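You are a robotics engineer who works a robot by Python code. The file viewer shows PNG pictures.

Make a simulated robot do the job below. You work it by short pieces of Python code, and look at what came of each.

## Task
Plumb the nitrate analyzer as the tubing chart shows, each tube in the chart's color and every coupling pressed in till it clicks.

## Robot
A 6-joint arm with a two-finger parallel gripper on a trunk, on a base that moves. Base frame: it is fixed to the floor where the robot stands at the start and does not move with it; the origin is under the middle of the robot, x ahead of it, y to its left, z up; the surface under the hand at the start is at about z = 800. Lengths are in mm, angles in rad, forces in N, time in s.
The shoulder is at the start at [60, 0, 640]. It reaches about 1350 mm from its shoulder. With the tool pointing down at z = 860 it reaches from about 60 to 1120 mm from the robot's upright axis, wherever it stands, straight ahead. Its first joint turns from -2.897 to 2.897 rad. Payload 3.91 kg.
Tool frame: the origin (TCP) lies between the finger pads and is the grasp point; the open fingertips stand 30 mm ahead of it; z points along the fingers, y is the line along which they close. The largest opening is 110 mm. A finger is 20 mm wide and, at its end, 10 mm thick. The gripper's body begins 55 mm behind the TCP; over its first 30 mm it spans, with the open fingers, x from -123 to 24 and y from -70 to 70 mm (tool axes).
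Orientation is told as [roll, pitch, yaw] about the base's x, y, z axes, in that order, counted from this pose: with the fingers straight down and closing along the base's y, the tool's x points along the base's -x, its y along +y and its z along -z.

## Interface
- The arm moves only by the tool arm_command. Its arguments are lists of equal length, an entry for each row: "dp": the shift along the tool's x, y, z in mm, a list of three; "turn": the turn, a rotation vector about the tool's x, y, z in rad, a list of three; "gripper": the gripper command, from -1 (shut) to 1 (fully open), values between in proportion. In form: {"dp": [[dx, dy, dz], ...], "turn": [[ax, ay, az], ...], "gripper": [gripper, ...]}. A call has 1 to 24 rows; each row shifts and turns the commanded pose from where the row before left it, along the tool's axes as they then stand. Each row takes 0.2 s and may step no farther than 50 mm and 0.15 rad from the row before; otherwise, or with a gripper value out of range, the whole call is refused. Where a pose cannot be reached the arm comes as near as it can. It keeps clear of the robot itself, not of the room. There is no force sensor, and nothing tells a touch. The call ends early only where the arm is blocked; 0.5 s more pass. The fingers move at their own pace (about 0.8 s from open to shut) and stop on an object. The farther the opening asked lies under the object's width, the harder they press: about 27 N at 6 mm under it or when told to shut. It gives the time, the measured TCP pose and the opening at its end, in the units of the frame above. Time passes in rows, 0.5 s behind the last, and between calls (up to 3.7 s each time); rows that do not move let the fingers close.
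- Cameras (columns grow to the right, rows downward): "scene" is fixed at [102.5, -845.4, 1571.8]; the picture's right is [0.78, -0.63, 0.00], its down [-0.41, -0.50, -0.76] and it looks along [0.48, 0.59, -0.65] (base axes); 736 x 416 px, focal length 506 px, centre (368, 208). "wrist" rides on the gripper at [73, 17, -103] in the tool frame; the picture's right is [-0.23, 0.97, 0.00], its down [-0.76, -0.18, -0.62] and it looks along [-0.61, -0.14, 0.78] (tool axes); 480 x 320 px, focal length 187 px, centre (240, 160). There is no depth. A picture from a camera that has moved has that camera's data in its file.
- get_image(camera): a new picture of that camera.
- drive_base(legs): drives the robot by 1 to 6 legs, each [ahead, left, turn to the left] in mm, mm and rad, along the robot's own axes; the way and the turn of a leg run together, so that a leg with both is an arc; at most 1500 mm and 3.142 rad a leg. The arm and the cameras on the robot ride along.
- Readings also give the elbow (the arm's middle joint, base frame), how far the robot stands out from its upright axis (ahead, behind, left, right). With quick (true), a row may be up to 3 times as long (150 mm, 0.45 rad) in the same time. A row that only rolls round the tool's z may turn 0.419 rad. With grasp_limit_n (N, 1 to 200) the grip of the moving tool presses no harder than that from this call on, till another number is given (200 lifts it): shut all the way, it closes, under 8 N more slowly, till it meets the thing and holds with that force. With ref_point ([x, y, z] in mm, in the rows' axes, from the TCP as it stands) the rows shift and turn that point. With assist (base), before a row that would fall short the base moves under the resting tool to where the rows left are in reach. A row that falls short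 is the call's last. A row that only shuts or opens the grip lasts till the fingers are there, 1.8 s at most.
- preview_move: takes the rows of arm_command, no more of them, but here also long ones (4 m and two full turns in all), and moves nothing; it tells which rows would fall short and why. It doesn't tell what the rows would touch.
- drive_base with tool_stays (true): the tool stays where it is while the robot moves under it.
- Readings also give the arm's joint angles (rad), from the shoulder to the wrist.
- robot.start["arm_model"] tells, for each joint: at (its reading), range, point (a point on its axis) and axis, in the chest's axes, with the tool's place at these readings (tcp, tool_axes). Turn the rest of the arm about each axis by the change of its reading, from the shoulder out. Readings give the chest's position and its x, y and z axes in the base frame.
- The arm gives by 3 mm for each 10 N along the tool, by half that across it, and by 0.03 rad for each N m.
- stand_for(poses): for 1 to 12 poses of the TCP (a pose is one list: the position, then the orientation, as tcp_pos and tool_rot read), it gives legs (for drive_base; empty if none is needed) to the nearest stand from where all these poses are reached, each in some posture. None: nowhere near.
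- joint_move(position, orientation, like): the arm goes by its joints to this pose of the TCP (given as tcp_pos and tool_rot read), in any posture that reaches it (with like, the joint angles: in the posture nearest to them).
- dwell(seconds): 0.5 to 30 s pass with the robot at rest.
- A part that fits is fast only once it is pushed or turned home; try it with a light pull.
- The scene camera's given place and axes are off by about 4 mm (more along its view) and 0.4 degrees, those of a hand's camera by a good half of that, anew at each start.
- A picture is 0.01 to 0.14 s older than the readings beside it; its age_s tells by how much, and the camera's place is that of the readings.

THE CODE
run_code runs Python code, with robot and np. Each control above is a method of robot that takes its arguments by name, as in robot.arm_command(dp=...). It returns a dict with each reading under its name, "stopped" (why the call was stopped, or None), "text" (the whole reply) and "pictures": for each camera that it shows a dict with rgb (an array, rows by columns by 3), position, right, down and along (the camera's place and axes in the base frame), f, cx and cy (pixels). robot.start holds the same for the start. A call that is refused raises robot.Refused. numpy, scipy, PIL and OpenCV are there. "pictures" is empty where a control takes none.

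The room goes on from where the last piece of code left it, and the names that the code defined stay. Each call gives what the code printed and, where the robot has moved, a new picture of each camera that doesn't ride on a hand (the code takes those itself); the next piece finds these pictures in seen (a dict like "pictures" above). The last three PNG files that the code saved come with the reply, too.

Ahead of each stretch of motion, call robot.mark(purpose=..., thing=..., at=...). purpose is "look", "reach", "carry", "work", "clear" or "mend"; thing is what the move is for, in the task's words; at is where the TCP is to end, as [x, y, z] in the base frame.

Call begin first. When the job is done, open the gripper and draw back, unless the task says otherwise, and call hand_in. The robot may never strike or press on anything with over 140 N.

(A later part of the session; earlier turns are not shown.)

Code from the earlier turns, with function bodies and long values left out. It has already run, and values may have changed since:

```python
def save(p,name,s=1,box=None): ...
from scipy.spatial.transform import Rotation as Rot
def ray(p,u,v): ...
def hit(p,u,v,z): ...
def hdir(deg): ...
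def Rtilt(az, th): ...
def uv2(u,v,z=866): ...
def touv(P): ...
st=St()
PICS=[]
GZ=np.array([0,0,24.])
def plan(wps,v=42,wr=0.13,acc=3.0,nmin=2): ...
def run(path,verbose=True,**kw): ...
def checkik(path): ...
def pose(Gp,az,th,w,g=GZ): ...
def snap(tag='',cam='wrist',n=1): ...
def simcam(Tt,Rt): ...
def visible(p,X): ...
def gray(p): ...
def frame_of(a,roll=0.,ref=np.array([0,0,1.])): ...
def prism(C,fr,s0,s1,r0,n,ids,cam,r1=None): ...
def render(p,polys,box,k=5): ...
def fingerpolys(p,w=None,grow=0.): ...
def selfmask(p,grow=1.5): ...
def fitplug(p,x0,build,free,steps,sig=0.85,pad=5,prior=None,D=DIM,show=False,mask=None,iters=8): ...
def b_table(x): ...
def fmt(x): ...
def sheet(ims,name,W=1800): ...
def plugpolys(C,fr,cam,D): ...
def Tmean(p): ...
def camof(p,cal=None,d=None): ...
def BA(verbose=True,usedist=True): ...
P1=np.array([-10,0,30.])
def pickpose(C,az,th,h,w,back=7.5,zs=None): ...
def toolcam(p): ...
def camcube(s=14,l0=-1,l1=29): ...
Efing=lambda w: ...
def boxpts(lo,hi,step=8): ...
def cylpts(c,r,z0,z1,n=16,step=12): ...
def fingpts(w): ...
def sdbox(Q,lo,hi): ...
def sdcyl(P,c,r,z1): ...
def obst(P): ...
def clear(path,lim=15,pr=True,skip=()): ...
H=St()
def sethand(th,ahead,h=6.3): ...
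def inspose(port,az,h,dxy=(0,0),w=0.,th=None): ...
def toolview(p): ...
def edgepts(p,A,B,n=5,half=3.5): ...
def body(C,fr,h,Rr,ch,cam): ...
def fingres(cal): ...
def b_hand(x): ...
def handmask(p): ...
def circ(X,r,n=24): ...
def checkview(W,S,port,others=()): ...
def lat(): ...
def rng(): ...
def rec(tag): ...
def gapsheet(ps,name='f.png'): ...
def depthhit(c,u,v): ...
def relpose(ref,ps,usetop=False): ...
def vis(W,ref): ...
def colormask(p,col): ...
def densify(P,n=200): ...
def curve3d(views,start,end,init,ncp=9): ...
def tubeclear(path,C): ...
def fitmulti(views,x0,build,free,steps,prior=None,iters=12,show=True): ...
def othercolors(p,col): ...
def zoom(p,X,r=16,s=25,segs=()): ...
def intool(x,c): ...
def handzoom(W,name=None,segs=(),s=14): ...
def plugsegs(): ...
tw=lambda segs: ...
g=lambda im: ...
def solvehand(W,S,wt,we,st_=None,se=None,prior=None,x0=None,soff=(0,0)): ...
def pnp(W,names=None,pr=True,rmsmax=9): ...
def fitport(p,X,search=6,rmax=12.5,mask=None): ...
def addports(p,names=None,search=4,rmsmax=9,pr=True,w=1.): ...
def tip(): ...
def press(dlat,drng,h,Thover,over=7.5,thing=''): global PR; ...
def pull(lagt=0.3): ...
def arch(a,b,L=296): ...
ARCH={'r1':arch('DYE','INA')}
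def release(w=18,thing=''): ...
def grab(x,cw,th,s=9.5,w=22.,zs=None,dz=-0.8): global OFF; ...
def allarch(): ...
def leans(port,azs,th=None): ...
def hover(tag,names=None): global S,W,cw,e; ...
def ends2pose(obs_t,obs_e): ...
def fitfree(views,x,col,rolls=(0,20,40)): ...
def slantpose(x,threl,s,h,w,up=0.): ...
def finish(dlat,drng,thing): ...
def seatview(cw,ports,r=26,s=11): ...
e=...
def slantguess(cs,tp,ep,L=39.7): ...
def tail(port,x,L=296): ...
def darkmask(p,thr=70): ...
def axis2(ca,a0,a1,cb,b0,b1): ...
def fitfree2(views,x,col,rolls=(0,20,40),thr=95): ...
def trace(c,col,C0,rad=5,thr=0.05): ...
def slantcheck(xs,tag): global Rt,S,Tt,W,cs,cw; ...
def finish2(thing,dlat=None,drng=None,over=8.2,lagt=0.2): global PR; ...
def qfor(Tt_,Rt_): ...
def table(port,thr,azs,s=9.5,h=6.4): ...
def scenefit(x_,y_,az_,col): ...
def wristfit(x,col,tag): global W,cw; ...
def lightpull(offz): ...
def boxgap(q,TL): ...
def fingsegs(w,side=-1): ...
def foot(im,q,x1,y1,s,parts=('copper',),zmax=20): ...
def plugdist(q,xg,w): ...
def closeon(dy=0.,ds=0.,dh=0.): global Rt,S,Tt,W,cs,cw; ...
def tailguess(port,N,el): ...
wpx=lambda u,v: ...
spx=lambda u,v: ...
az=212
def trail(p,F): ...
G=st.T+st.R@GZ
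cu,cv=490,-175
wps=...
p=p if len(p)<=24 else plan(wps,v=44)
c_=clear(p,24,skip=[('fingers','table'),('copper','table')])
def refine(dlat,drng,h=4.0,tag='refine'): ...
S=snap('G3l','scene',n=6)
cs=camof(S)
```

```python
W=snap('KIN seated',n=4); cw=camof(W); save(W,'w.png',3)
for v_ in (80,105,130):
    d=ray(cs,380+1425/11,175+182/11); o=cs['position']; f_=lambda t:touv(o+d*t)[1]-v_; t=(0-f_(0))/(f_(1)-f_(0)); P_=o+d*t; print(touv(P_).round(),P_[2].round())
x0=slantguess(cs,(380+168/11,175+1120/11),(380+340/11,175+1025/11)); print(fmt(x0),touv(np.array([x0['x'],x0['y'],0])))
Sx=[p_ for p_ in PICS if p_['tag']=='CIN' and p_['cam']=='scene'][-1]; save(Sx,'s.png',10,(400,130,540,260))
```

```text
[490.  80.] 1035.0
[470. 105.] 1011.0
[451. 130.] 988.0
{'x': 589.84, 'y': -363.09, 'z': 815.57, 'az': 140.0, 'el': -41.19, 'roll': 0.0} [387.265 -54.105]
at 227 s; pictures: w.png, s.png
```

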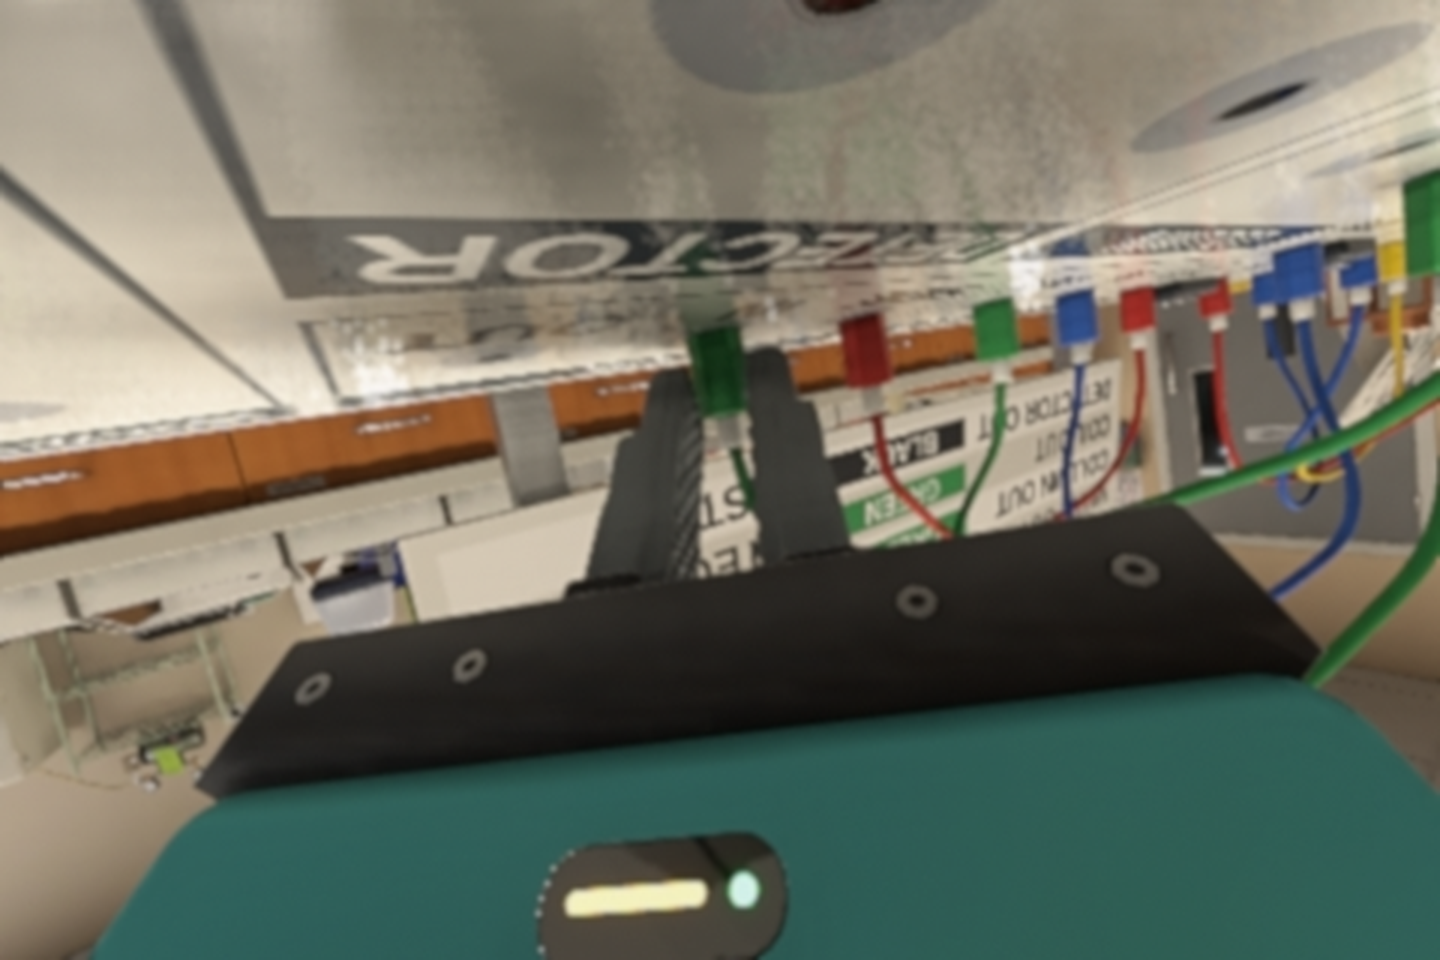

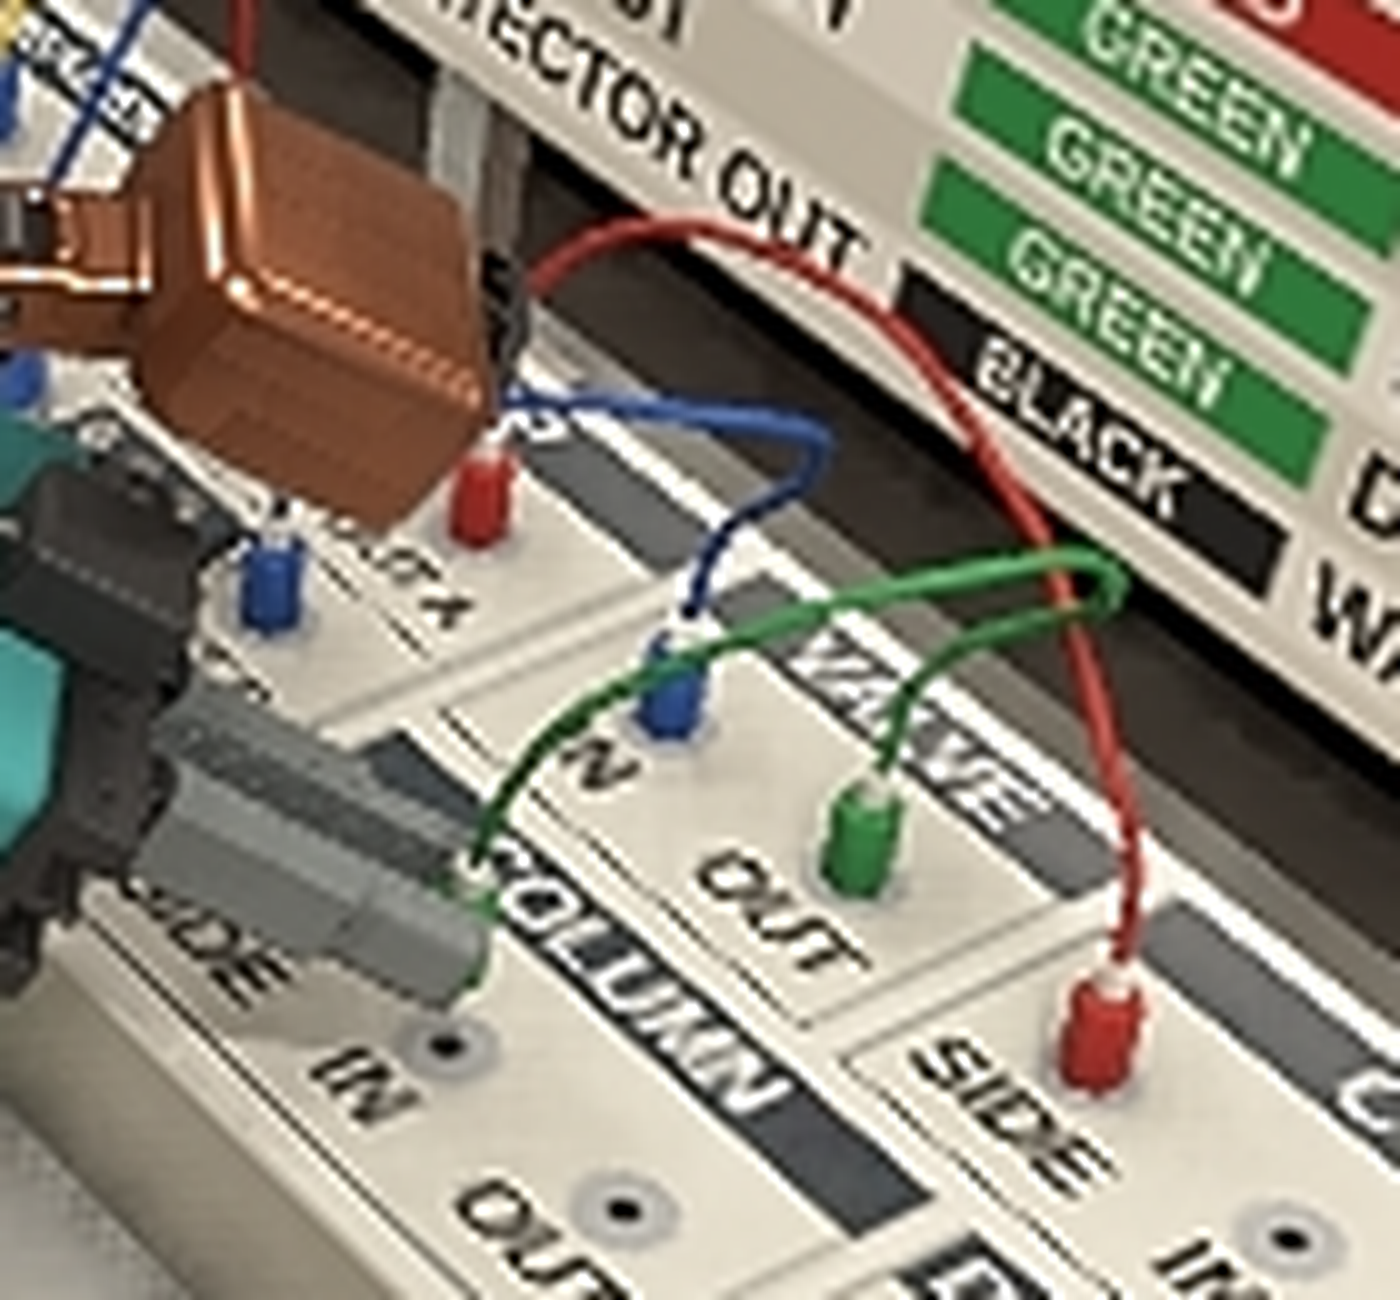

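```python
sp=np.array([(770,450),(800,395),(880,345),(980,300),(1100,260),(1220,225),(1320,192),(1400,178),(1435,185),(1330,205),(1260,225),(1215,270),(1195,340)])/11+[380,175]
wq=np.array([(1002,385),(998,440),(982,490),(960,535),(1436,500),(1420,560),(1370,620),(1315,680)])/3
A0=arch('CIN','VOUT'); hh=A0[:,2]-891; init=A0+np.outer(hh*0.55,hdir(-96.9))-np.outer(hh*0.18,[0,0,1])
ARCH['g1']=curve3d([(cs,sp),(cw,wq)],A0[0],A0[-1],init); print(np.c_[touv(ARCH['g1']),ARCH['g1'][:,2]][::30].round())
Hs=dict(vars(H)); OFF=np.array([-1.2,1.0,0.0]); X=np.array([x0['x'],x0['y'],x0['z']])
TL=densify(tail('KIN',x0),200)
for da in (0,-8):
  for up in (0,25,48):
    q=slantpose(dict(x0,az=x0['az']+da),28,11,6,25,up=up); print(da,up,tubeclear([q],allarch()),clear([q],15,pr=False))
table('COUT',27,[122,128,135,165,175],s=11)
```

```text
len 300.0 rms 0.69
[[380.  52. 891.]
 [386.  54. 920.]
 [400.  60. 946.]
 [418.  71. 967.]
 [437.  89. 981.]
 [447. 116. 989.]
 [448. 146. 983.]
 [434. 163. 964.]
 [414. 163. 941.]
 [397. 158. 917.]]
0 0 (17.5, 'copper', 0) [(13.7, ('fingers', 'table'), 0)]
0 25 (17.9, 'copper', 0) []
0 48 (29.3, 'copper', 0) []
-8 0 (28.2, 'copper', 0) [(13.7, ('fingers', 'table'), 0)]
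-8 25 (28.2, 'copper', 0) []
-8 48 (33.2, 'copper', 0) []
COUT 27 122: j0.50/-1.6 fin-plu 5 t13 | 128: j0.38/-1.7 fin-plu 9 t17 | 135: j0.25/-1.9 fin-plu 13 t21 | 165: j0.40/1.7 fin-plu 25 t34 | 175: j0.59/1.5 fin-plu 28 t37
at 227 s; pictures: none, as the robot has not moved
```

```python
back=(st.T+[0,0,-.7]-st.R[:,2]*35,st.R,20); qa=slantpose(x0,28,11,6,26,up=46)
TLh=TL+np.c_[np.zeros((200,2)),8*np.sin(np.linspace(0,np.pi,200))]
wps=[back,pose(uv2(535,40,922),199,-46,26),pose(uv2(462,-66,905),164,-23,26),qa]
p=plan(wps,v=40); checkik(p); c_=clear(p[1:],20); tc=[tubeclear([k],np.r_[TLh,allarch()])[0] for k in p[2:]]; print(tc)
if min(tc)>12 and all(c[0]>8 for c in c_):
    H.port='KIN'; back=release(20,'green coupling in COIL IN'); p=plan([back]+wps[1:],v=40)
    robot.mark(purpose='reach',thing='second green tube, second coupling',at=slantpose(x0,28,11,6,28)[0].round().tolist()); run(p)
    W=snap('G3l top',n=4); c1=camof(W); S=snap('G3l','scene',n=6); cs=camof(S)
    sheet([zoom(c1,X,24,18),zoom(cs,X,14,30)],'f.png'); save(S,'s.png',10,(380,180,560,300))
```

```text
rows 15 max joint step 0.22 min j5 0.92 ok [ 0.59  0.01  1.91 -0.03  1.    0.12]
clear []
[42.8, 47.5, 57.0, 64.3, 68.8, 70.9, 70.1, 65.3, 56.2, 46.3, 39.2, 32.4, 27.9]
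w 19.8
t 231.5 rows 16 tcp [ 579.1 -355.3  888.7] err [-0.6 -0.8 -1.3] rot err [-0.001  0.004  0.003] w 25.6 
box (216, 80, 264, 128) 18
box (389, 258, 417, 286) 30
at 232 s; pictures: scene, f.png, s.png
```

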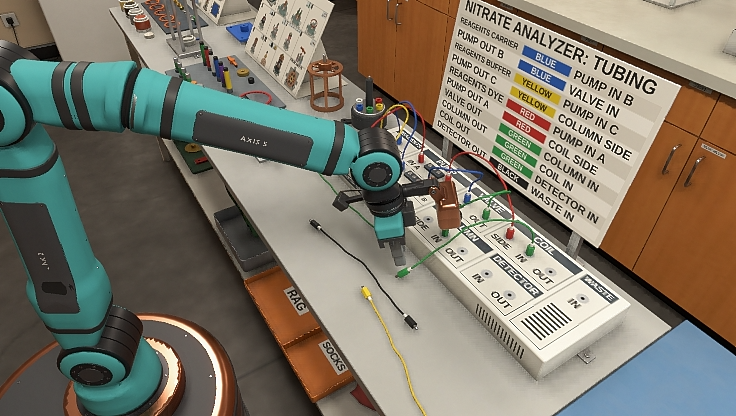

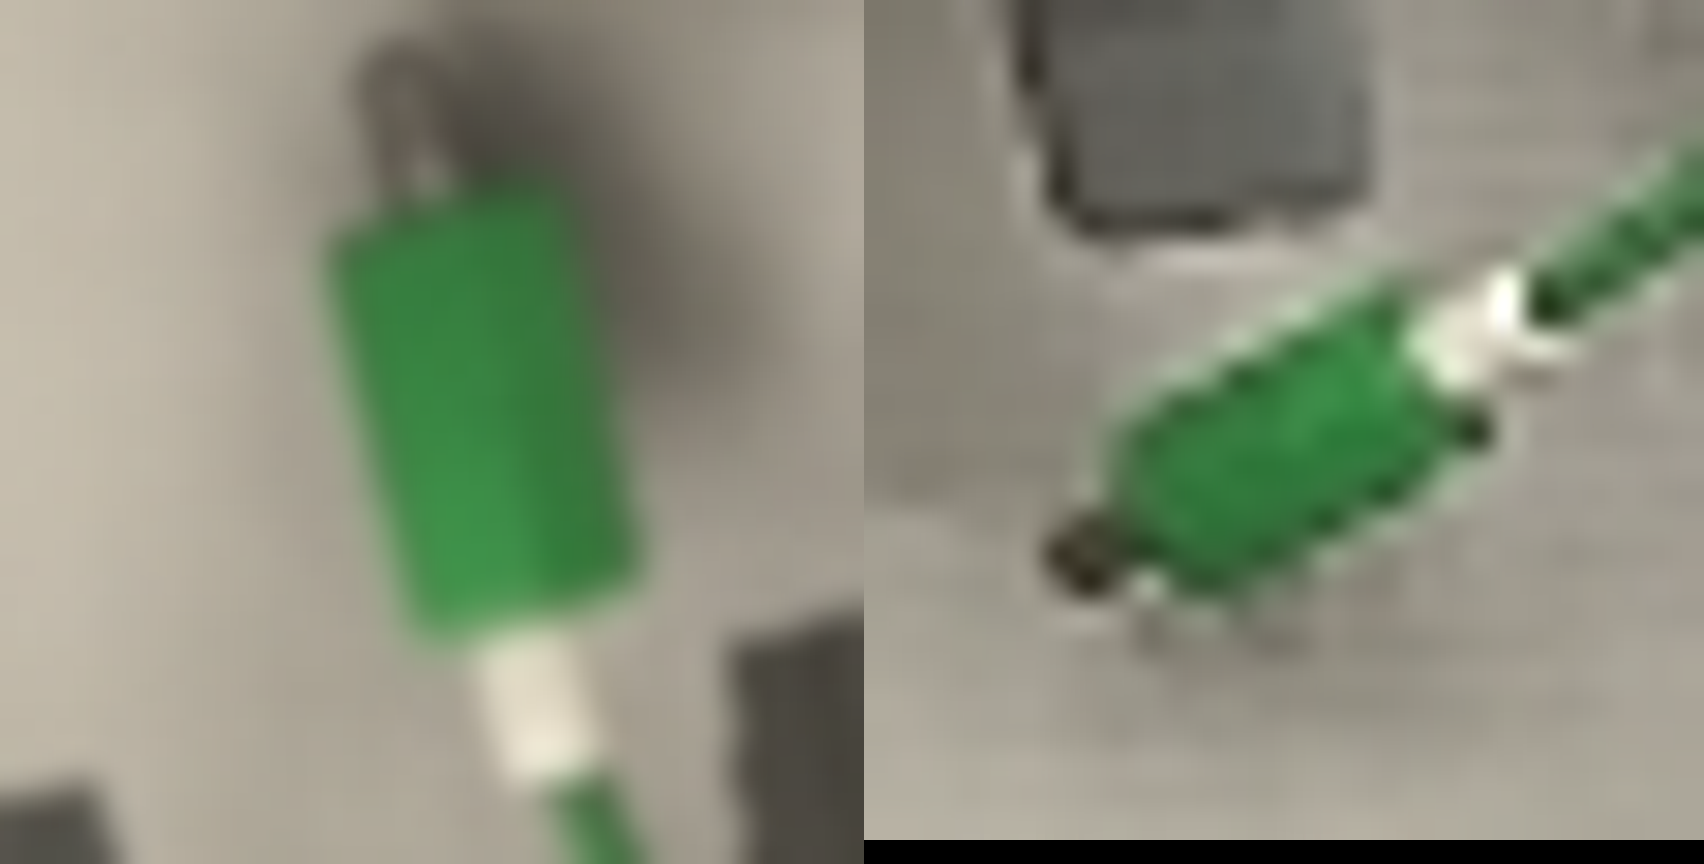

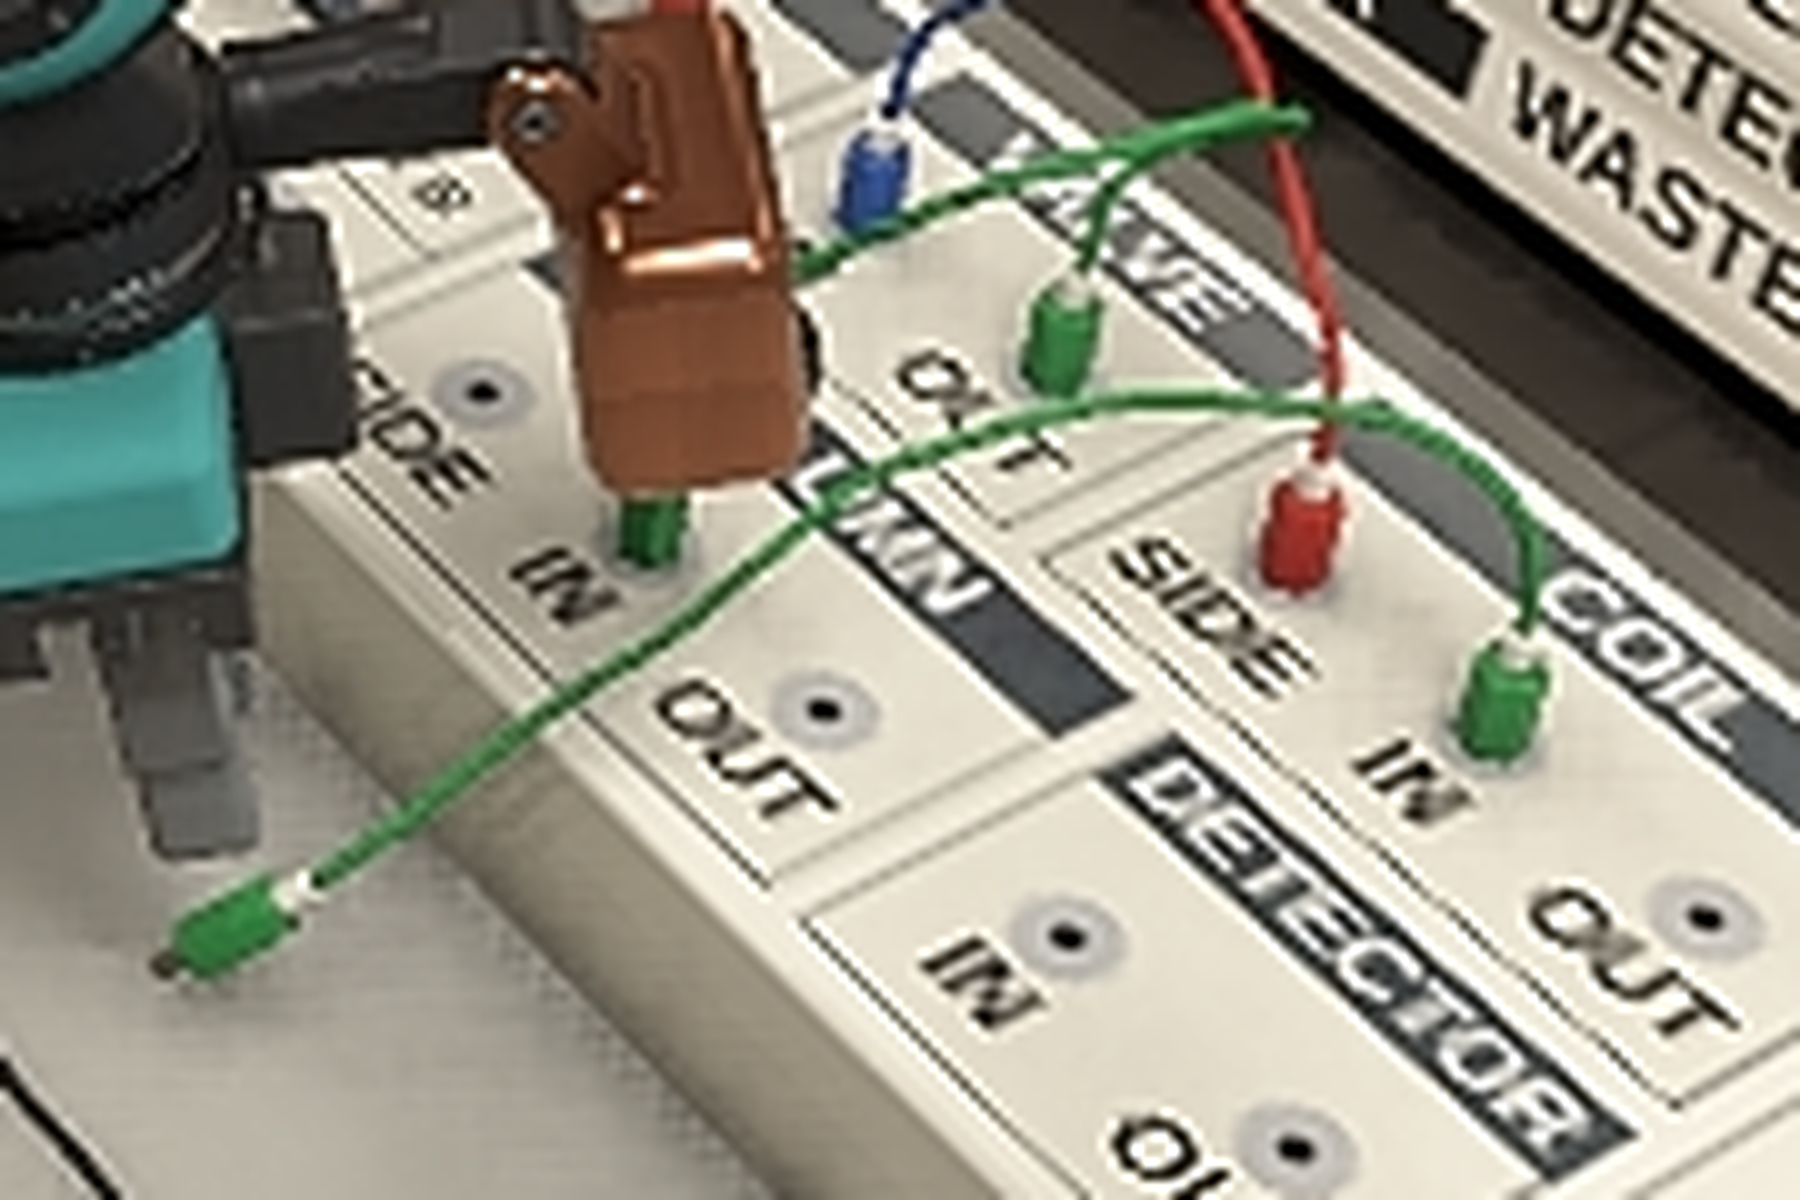

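```python
wpx=lambda u,v:(216+u/18,80+v/18); spx=lambda u,v:(389+(u-864)/30,258+v/30)
x=ends2pose([(c1,*wpx(392,45)),(cs,*spx(1055,570))],[(c1,*wpx(570,780)),(cs,*spx(1535,312))])
print(np.round(axis2(c1,wpx(440,205),wpx(530,615),cs,spx(1150,515),spx(1440,358)),1))
xf=fitfree2([c1,cs],x,'green',rolls=(0,30),thr=0)
xs={k:0.55*x[k]+0.45*xf[k] for k in ('x','y','z','az','el')}; xs['roll']=0.; print(fmt(xs))
OFF=np.r_[0.5*(c1['T']-st.T)[:2]+0.5*np.array([-1,.5]),-0.7]
qb=slantpose(xs,29,11.5,6,25); qa=slantpose(xs,29,11.5,6,25,up=20)
p=plan([qa,qb],v=14,wr=0.06); checkik(p); c_=clear(p,12); tc=tubeclear(p,allarch()); print(tc)
if tc[0]>8 and abs(xs['az']-141)<6 and abs(xs['el']+40)<6: run(p); slantcheck(xs,'G3l at')
```

```text
ends [ 579.2 -352.8  800.8] [ 604.1 -371.4  825.2] len 39.5 [[-0.0, -0.1], [-0.0, -0.0], [-0.2, -0.2], [0.1, -0.1]] {'x': 591.75, 'y': -362.18, 'z': 813.06, 'az': 143.3, 'el': -38.2, 'roll': 0.0}
[142.  -39.2]
{'x': 592.72, 'y': -362.37, 'z': 812.7, 'az': 139.07, 'el': -42.05, 'roll': -27.32, 'rms': [10.7, 19.35], 'sd': [0.14, 0.14, 0.17, 0.56, 0.79, 2.29]}
{'x': 592.64, 'y': -362.35, 'z': 812.8, 'az': 139.31, 'el': -41.96, 'roll': 33.86, 'rms': [10.87, 19.3], 'sd': [0.16, 0.13, 0.19, 0.59, 0.73, 2.47]}
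{'x': 592.19, 'y': -362.26, 'z': 812.9, 'az': 141.4, 'el': -39.93, 'roll': 0.0}
rows 6 max joint step 0.02 min j5 0.96 ok [ 0.59  0.07  1.93 -0.02  0.96  0.09]
clear [(11.9, ('fingers', 'table'), 5)]
(11.2, 'copper', 3)
t 233.1 rows 6 tcp [ 588.1 -359.4  841.7] err [-2.7  1.3 -2.2] rot err [0.002 0.005 0.001] w 25.6 
box (388, 258, 416, 286) 30
{'s': 9.14, 'h': 5.66, 'y': -0.64, 'th': 29.27, 'yaw': 0.13}
at 233 s; pictures: scene, f.png
```

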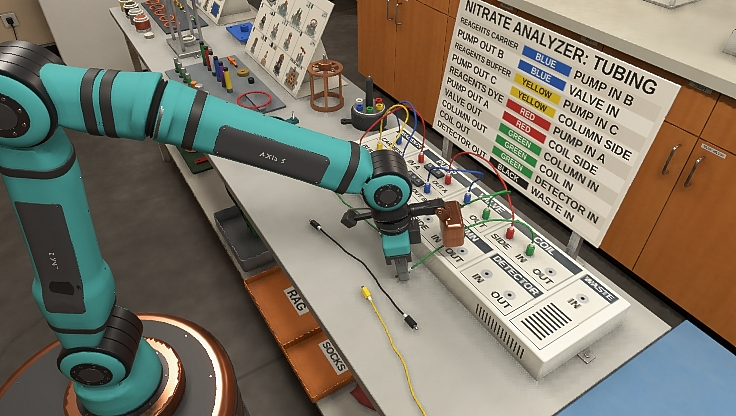

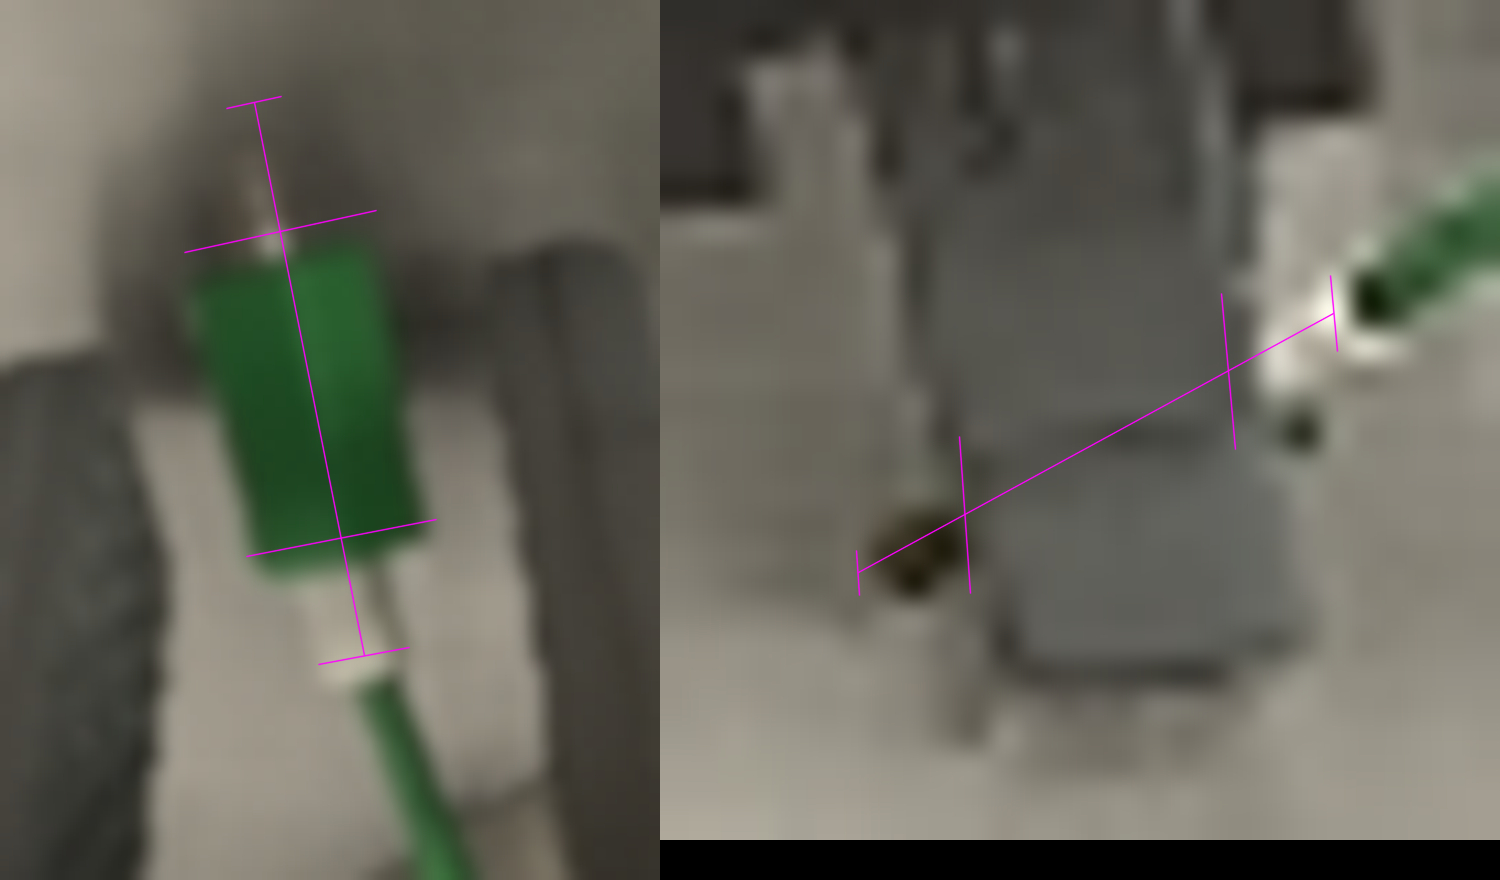

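```python
sethand(29,9.5,5.3); closeon(dy=-0.5)
```

```text
width 12.0
box (389, 258, 417, 286) 30
at 234 s; pictures: scene, f.png
```

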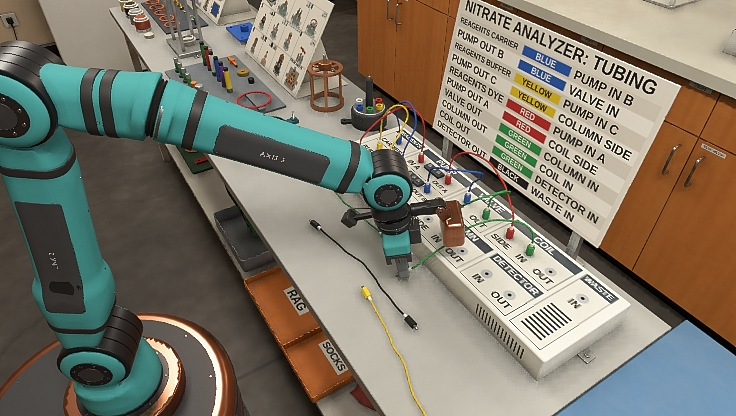

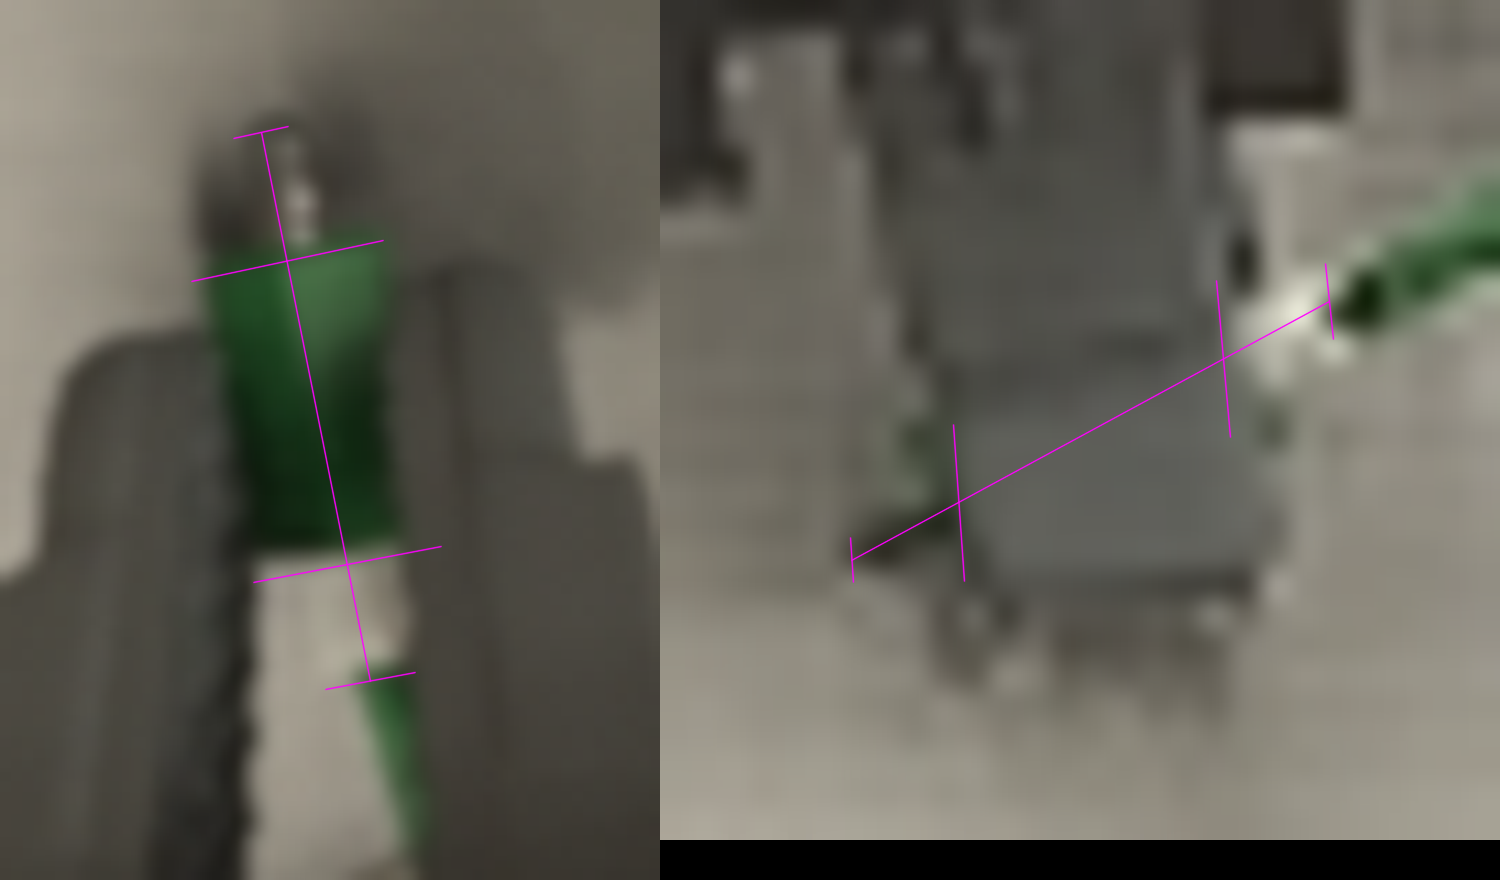

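```python
sethand(29,10.3,5.3); H.y=1.3; H.port='COUT'; OFF=np.array([-1.8,2.2,0.2]); az=132
G=st.T+st.R@GZ
wps=[pose(G+[-10,-10,48],138,-16,0),pose(uv2(425,-25,915),133,-38,0),pose(uv2(436,35,915),132,-56,0),inspose('COUT',az,22),inspose('COUT',az,10)]
p=plan(wps,v=30,wr=0.11); checkik(p); c_=clear(p[2:],24); tc=[tubeclear([k],allarch())[0] for k in p]; print(tc)
if min(tc)>8 and all(c[0]>8 for c in c_):
    robot.mark(purpose='carry',thing='green tube to COLUMN OUT',at=p[-1][0].round().tolist()); run(p); hover('COUT')
```

```text
rows 12 max joint step 0.41 min j5 0.29 ok [ 0.51  0.03  2.05 -1.49  0.29  1.66]
clear [(14.0, ('fingers', 'plugs'), 9), (22.8, ('fingers', 'analyzer'), 9)]
[14.7, 20.8, 37.7, 58.4, 75.1, 74.4, 65.1, 50.4, 32.8, 19.4, 16.1, 17.4]
t 236.8 rows 12 tcp [ 671.6 -406.2  905.8] err [-1.5  0.4 -0.1] rot err [ 0.001 -0.     0.004] w 12.0 
pnp ['DIN'] [-0.2 -0.1 -0.1  0.   0.1 -0.2] res [-0.02 -0.  ]
lat -0.82 rng 1.93 z 9.68 off [-1.2  0.1 -0.1]
tip-port [ 0.68 -1.98  9.68] axis [ 0.     0.001 -1.   ]
at 237 s; pictures: scene, f.png
```

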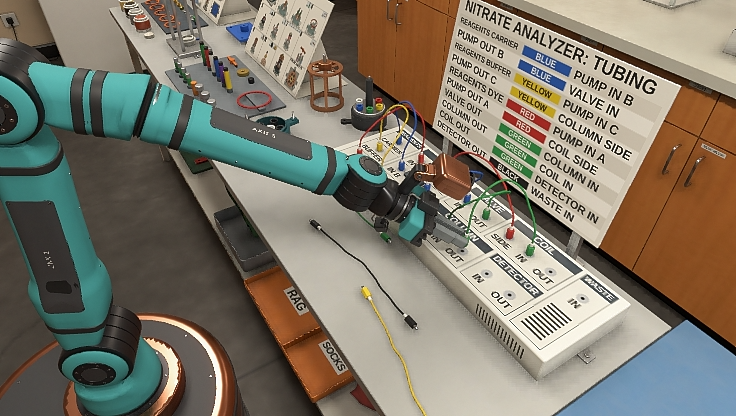

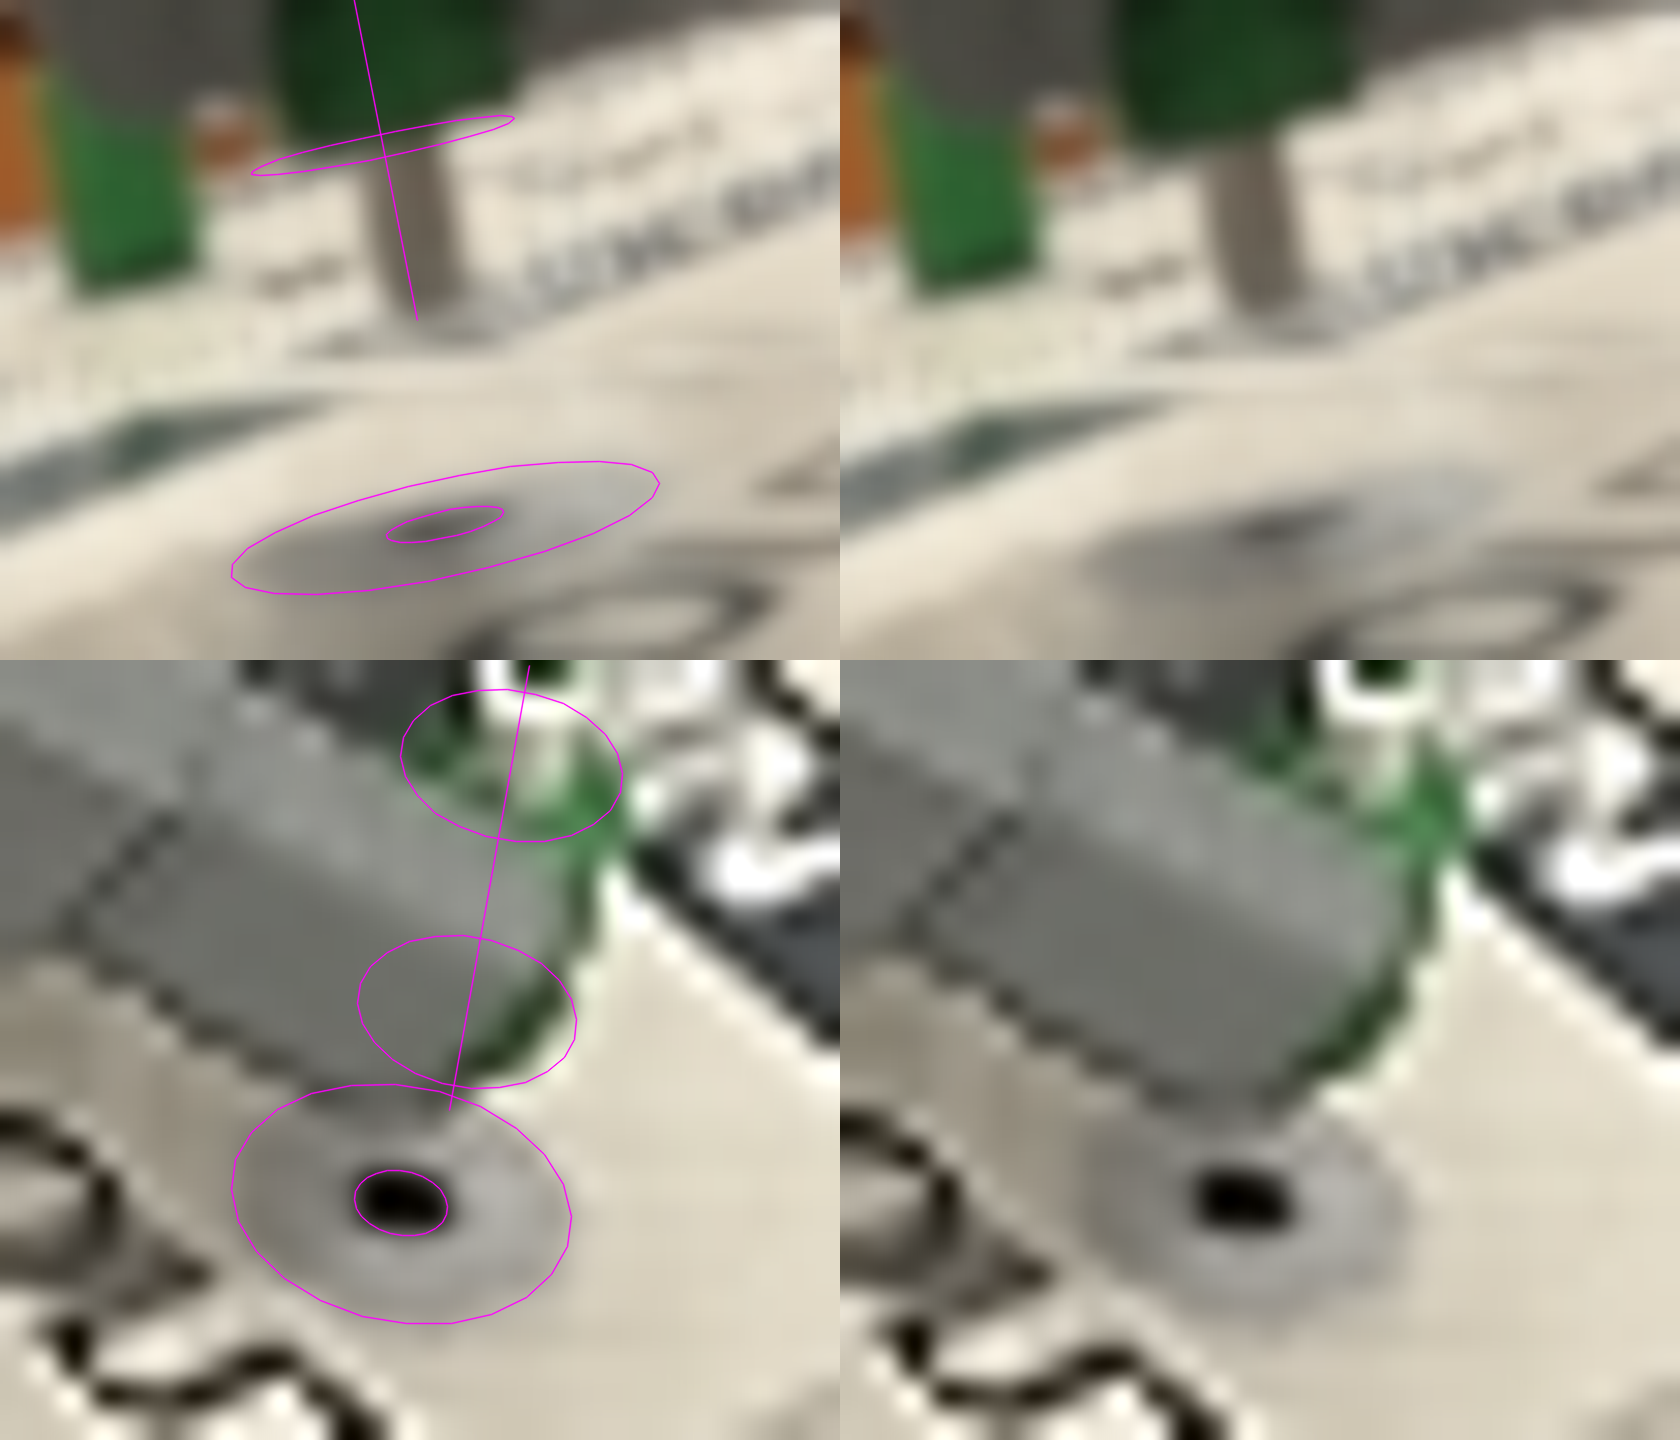

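```python
sethand(26.8,10.3,5.2); H.y=1.1
finish2('green coupling in COLUMN OUT',dlat=1.1,drng=-0.6,lagt=0.7)
```

```text
e lat -1.02 rng 0.87 h 9.90 -> 1.10 -0.60 az 132.0
press cmd z 877.8 lag 6.71 lat -0.89 rng -2.37 pitch -0.0150 tip [-0.48  0.48 -9.97] w 12.0
pull cmd z 884.8 lag 0.78 lat -0.30 rng -2.04 pitch -0.0020 tip [-0.13  0.96 -9.27] w 12.0
at 239 s; pictures: scene, f.png
```

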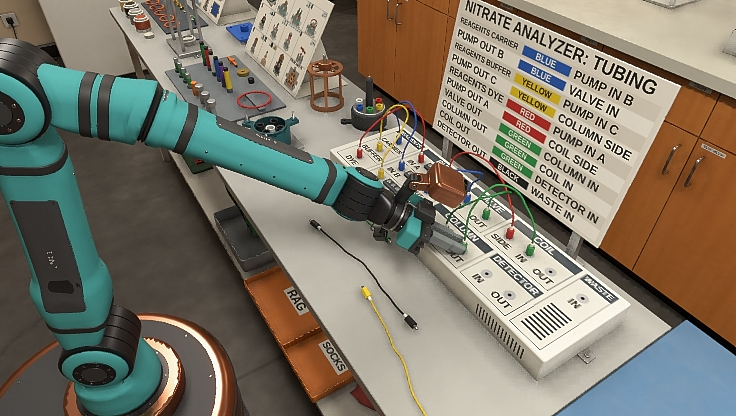

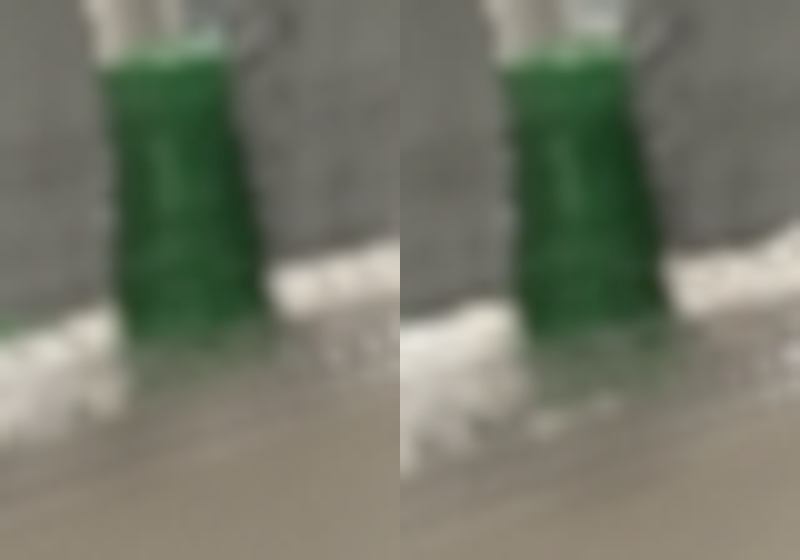

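```python
ARCH['g3']=arch('COUT','KIN')
Sg=[p_ for p_ in PICS if p_['tag']=='G1r' and p_['cam']=='scene'][0]; cg=camof(Sg)
Wg=[p_ for p_ in PICS if p_['tag']=='G1r side'][-1]; cwg=camof(Wg)
x=fitmulti([(cg,.4,3,np.zeros((416,736),bool),1),(cwg,.85,3,None,1)],dict(x=634,y=-255,z=806.2,az=265),b_table,['x','y','az'],[.3,.3,1.5]); print(fmt(x),touv(np.array([x['x'],x['y'],0]))); sheet(x['img'],'f.png')
for u_,v_ in [(700,401),(900,365),(1100,326),(1300,287),(400,462)]: print(touv(hit(cwg,u_/3,v_/3,800)).round(1),end=' ')
def rollpose(C,az,th,rho,s,h,w,up=0.):
    Rt=Rot.from_rotvec(hdir(az)*np.radians(rho)).as_matrix()@Rtilt(az,th); t=np.radians(th)
    c_=P1+s*np.array([np.cos(t),0,np.sin(t)])-h*np.array([-np.sin(t),0,np.cos(t)])+[0,.6,0]
    upv=Rot.from_rotvec(hdir(az)*np.radians(rho)).apply([0,0,1.])
    return (np.array([C[0],C[1],806.4])-Rt@c_-OFF+upv*up,Rt,w)
C=[x['x'],x['y']]; print()
for da in (0,5,8):
    for rho,h_ in ((0,6.4),(8,4.2),(13,2.8)):
        q=rollpose(C,x['az']+da,27,rho,9,h_,20); print(da,rho,'up',touv(np.r_[C,0]-q[1][:,2]*100).round(),[(c[0],c[1][0][:3]+c[1][1][:3]) for c in clear([q],20,pr=False)])
```

```text
{'x': 635.54, 'y': -257.13, 'z': 806.2, 'az': 266.17, 'rms': [16.55, 9.61], 'sd': [0.13, 0.11, 0.47]} [276.604 -21.395]
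[402.4   1.4] [307.1   3.8] [219.4   4. ] [138.8   4.2] [564.1   2.8] 
0 0 up [231. -24.] [(-5.2, 'copana'), (-4.1, 'finana'), (-0.0, 'fintab'), (2.0, 'bodblo'), (8.3, 'motana'), (9.4, 'bodana'), (17.7, 'coptab')]
0 8 up [232. -36.] [(-0.8, 'finana'), (-0.5, 'fintab'), (-0.2, 'copana'), (14.1, 'bodblo'), (15.8, 'bodana'), (17.8, 'motana'), (18.9, 'coptab')]
0 13 up [232. -44.] [(-0.7, 'fintab'), (1.2, 'finana'), (2.5, 'copana'), (19.1, 'coptab'), (19.9, 'bodana')]
5 0 up [232. -28.] [(-3.8, 'finana'), (-0.0, 'fintab'), (5.0, 'copana'), (7.0, 'bodblo'), (9.4, 'bodana'), (15.5, 'motana'), (17.7, 'coptab')]
5 8 up [233. -40.] [(-0.5, 'fintab'), (-0.2, 'finana'), (10.5, 'copana'), (16.5, 'bodana'), (18.9, 'coptab'), (19.0, 'bodblo')]
5 13 up [234. -48.] [(-0.7, 'fintab'), (1.7, 'finana'), (14.6, 'copana'), (19.1, 'coptab')]
8 0 up [232. -30.] [(-3.5, 'finana'), (-0.0, 'fintab'), (9.4, 'bodana'), (10.2, 'bodblo'), (11.1, 'copana'), (17.7, 'coptab'), (19.8, 'motana')]
8 8 up [234. -42.] [(-0.5, 'fintab'), (0.1, 'finana'), (16.6, 'copana'), (16.9, 'bodana'), (18.9, 'coptab')]
8 13 up [236. -50.] [(-0.7, 'fintab'), (1.4, 'finana'), (19.1, 'coptab')]
at 239 s; pictures: f.png
```

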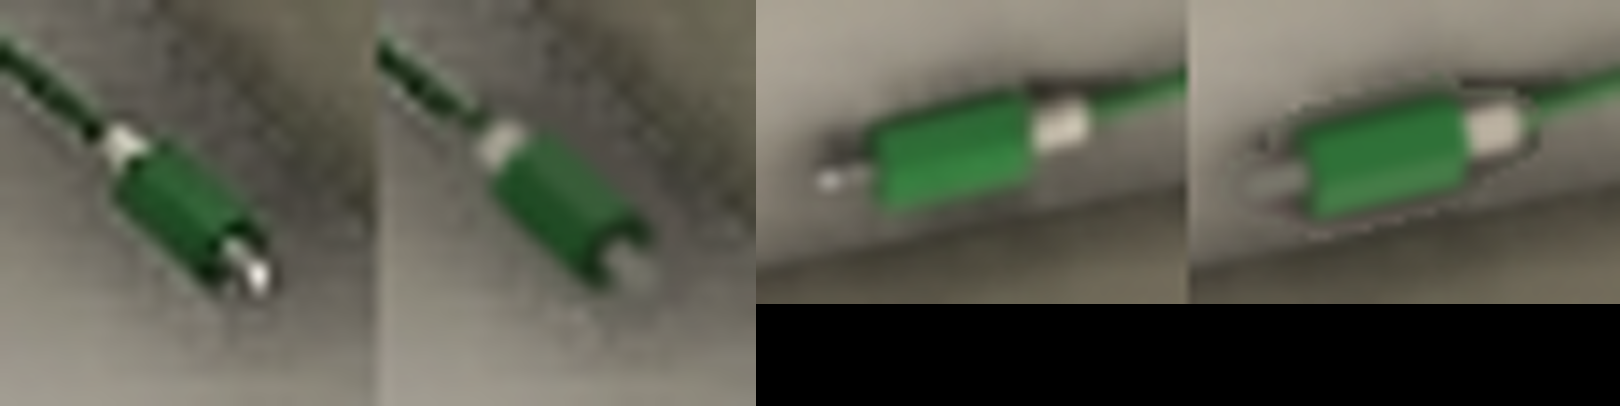

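```python
azg=x['az']+4.5; OFF=np.array([-1.8,1.2,0.5])
back=(st.T+[0,0,-.7]-st.R[:,2]*35,st.R,20)
qv=rollpose(np.array(C)+[-28,-6],azg-9,21,6,9,4.2,21,up=62)
wps=[back,pose(uv2(378,-42,915),141,-42,21),pose(uv2(318,-118,915),204,-6,21),qv,rollpose(C,azg,27,8,9,4.2,21,up=30)]
p=plan(wps,v=44,wr=0.135); checkik(p); c_=clear(p[2:],30); tc=[tubeclear([k],allarch())[0] for k in p]; print(tc)
if min(tc[3:])>10 and all(c[0]>4 for c in c_):
    H.port='COUT'; back=release(19,'green coupling in COLUMN OUT'); p=plan([back]+wps[1:],v=44,wr=0.135)
    robot.mark(purpose='reach',thing='third green tube, first coupling',at=rollpose(C,azg,27,8,9,4.2,21)[0].round().tolist()); run(p); x=wristfit(x,'green','G2r'); save(W,'w.png',3)
```

```text
rows 26 max joint step 0.63 min j5 0.28 ok [ 0.27  0.    2.   -0.52  0.93 -1.55]
clear [(3.9, ('fingers', 'analyzer'), 23), (15.7, ('copper', 'analyzer'), 23), (29.2, ('fingers', 'table'), 23)]
[12.3, 21.3, 37.6, 56.3, 73.2, 91.8, 108.7, 113.4, 114.4, 114.9, 114.7, 117.4, 123.1, 131.6, 126.0, 121.6, 114.7, 105.3, 91.3, 79.3, 71.8, 68.9, 69.6, 69.2, 64.9, 63.4]
at 239 s; pictures: none, as the robot has not moved
```

```python
H.port='COUT'; back=release(19,'green coupling in COLUMN OUT'); wps[-1]=rollpose(np.array(C)+[-2,0],azg,27,8,9,4.2,21,up=30); p=plan([back]+wps[1:],v=44,wr=0.135)
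robot.mark(purpose='reach',thing='third green tube, first coupling',at=rollpose(C,azg,27,8,9,4.2,21)[0].round().tolist()); run(p); x=wristfit(x,'green','G2r'); save(W,'w.png',3)
```

```text
w 18.9
t 243.4 rows 13 tcp [ 532.8 -297.   937.4] err [-1.1  0.4 -1.1] rot err [-0.003 -0.001  0.002] w 21.1 
t 246.6 rows 13 tcp [ 625.7 -244.9  862.4] err [-2.1 -0.2 -0.1] rot err [0.003 0.001 0.001] w 21.1 
wrist {'x': 634.01, 'y': -257.97, 'z': 806.2, 'az': 266.16, 'rms': [8.86], 'sd': [0.1, 0.05, 0.36]}
at 247 s; pictures: scene, f.png, w.png
```

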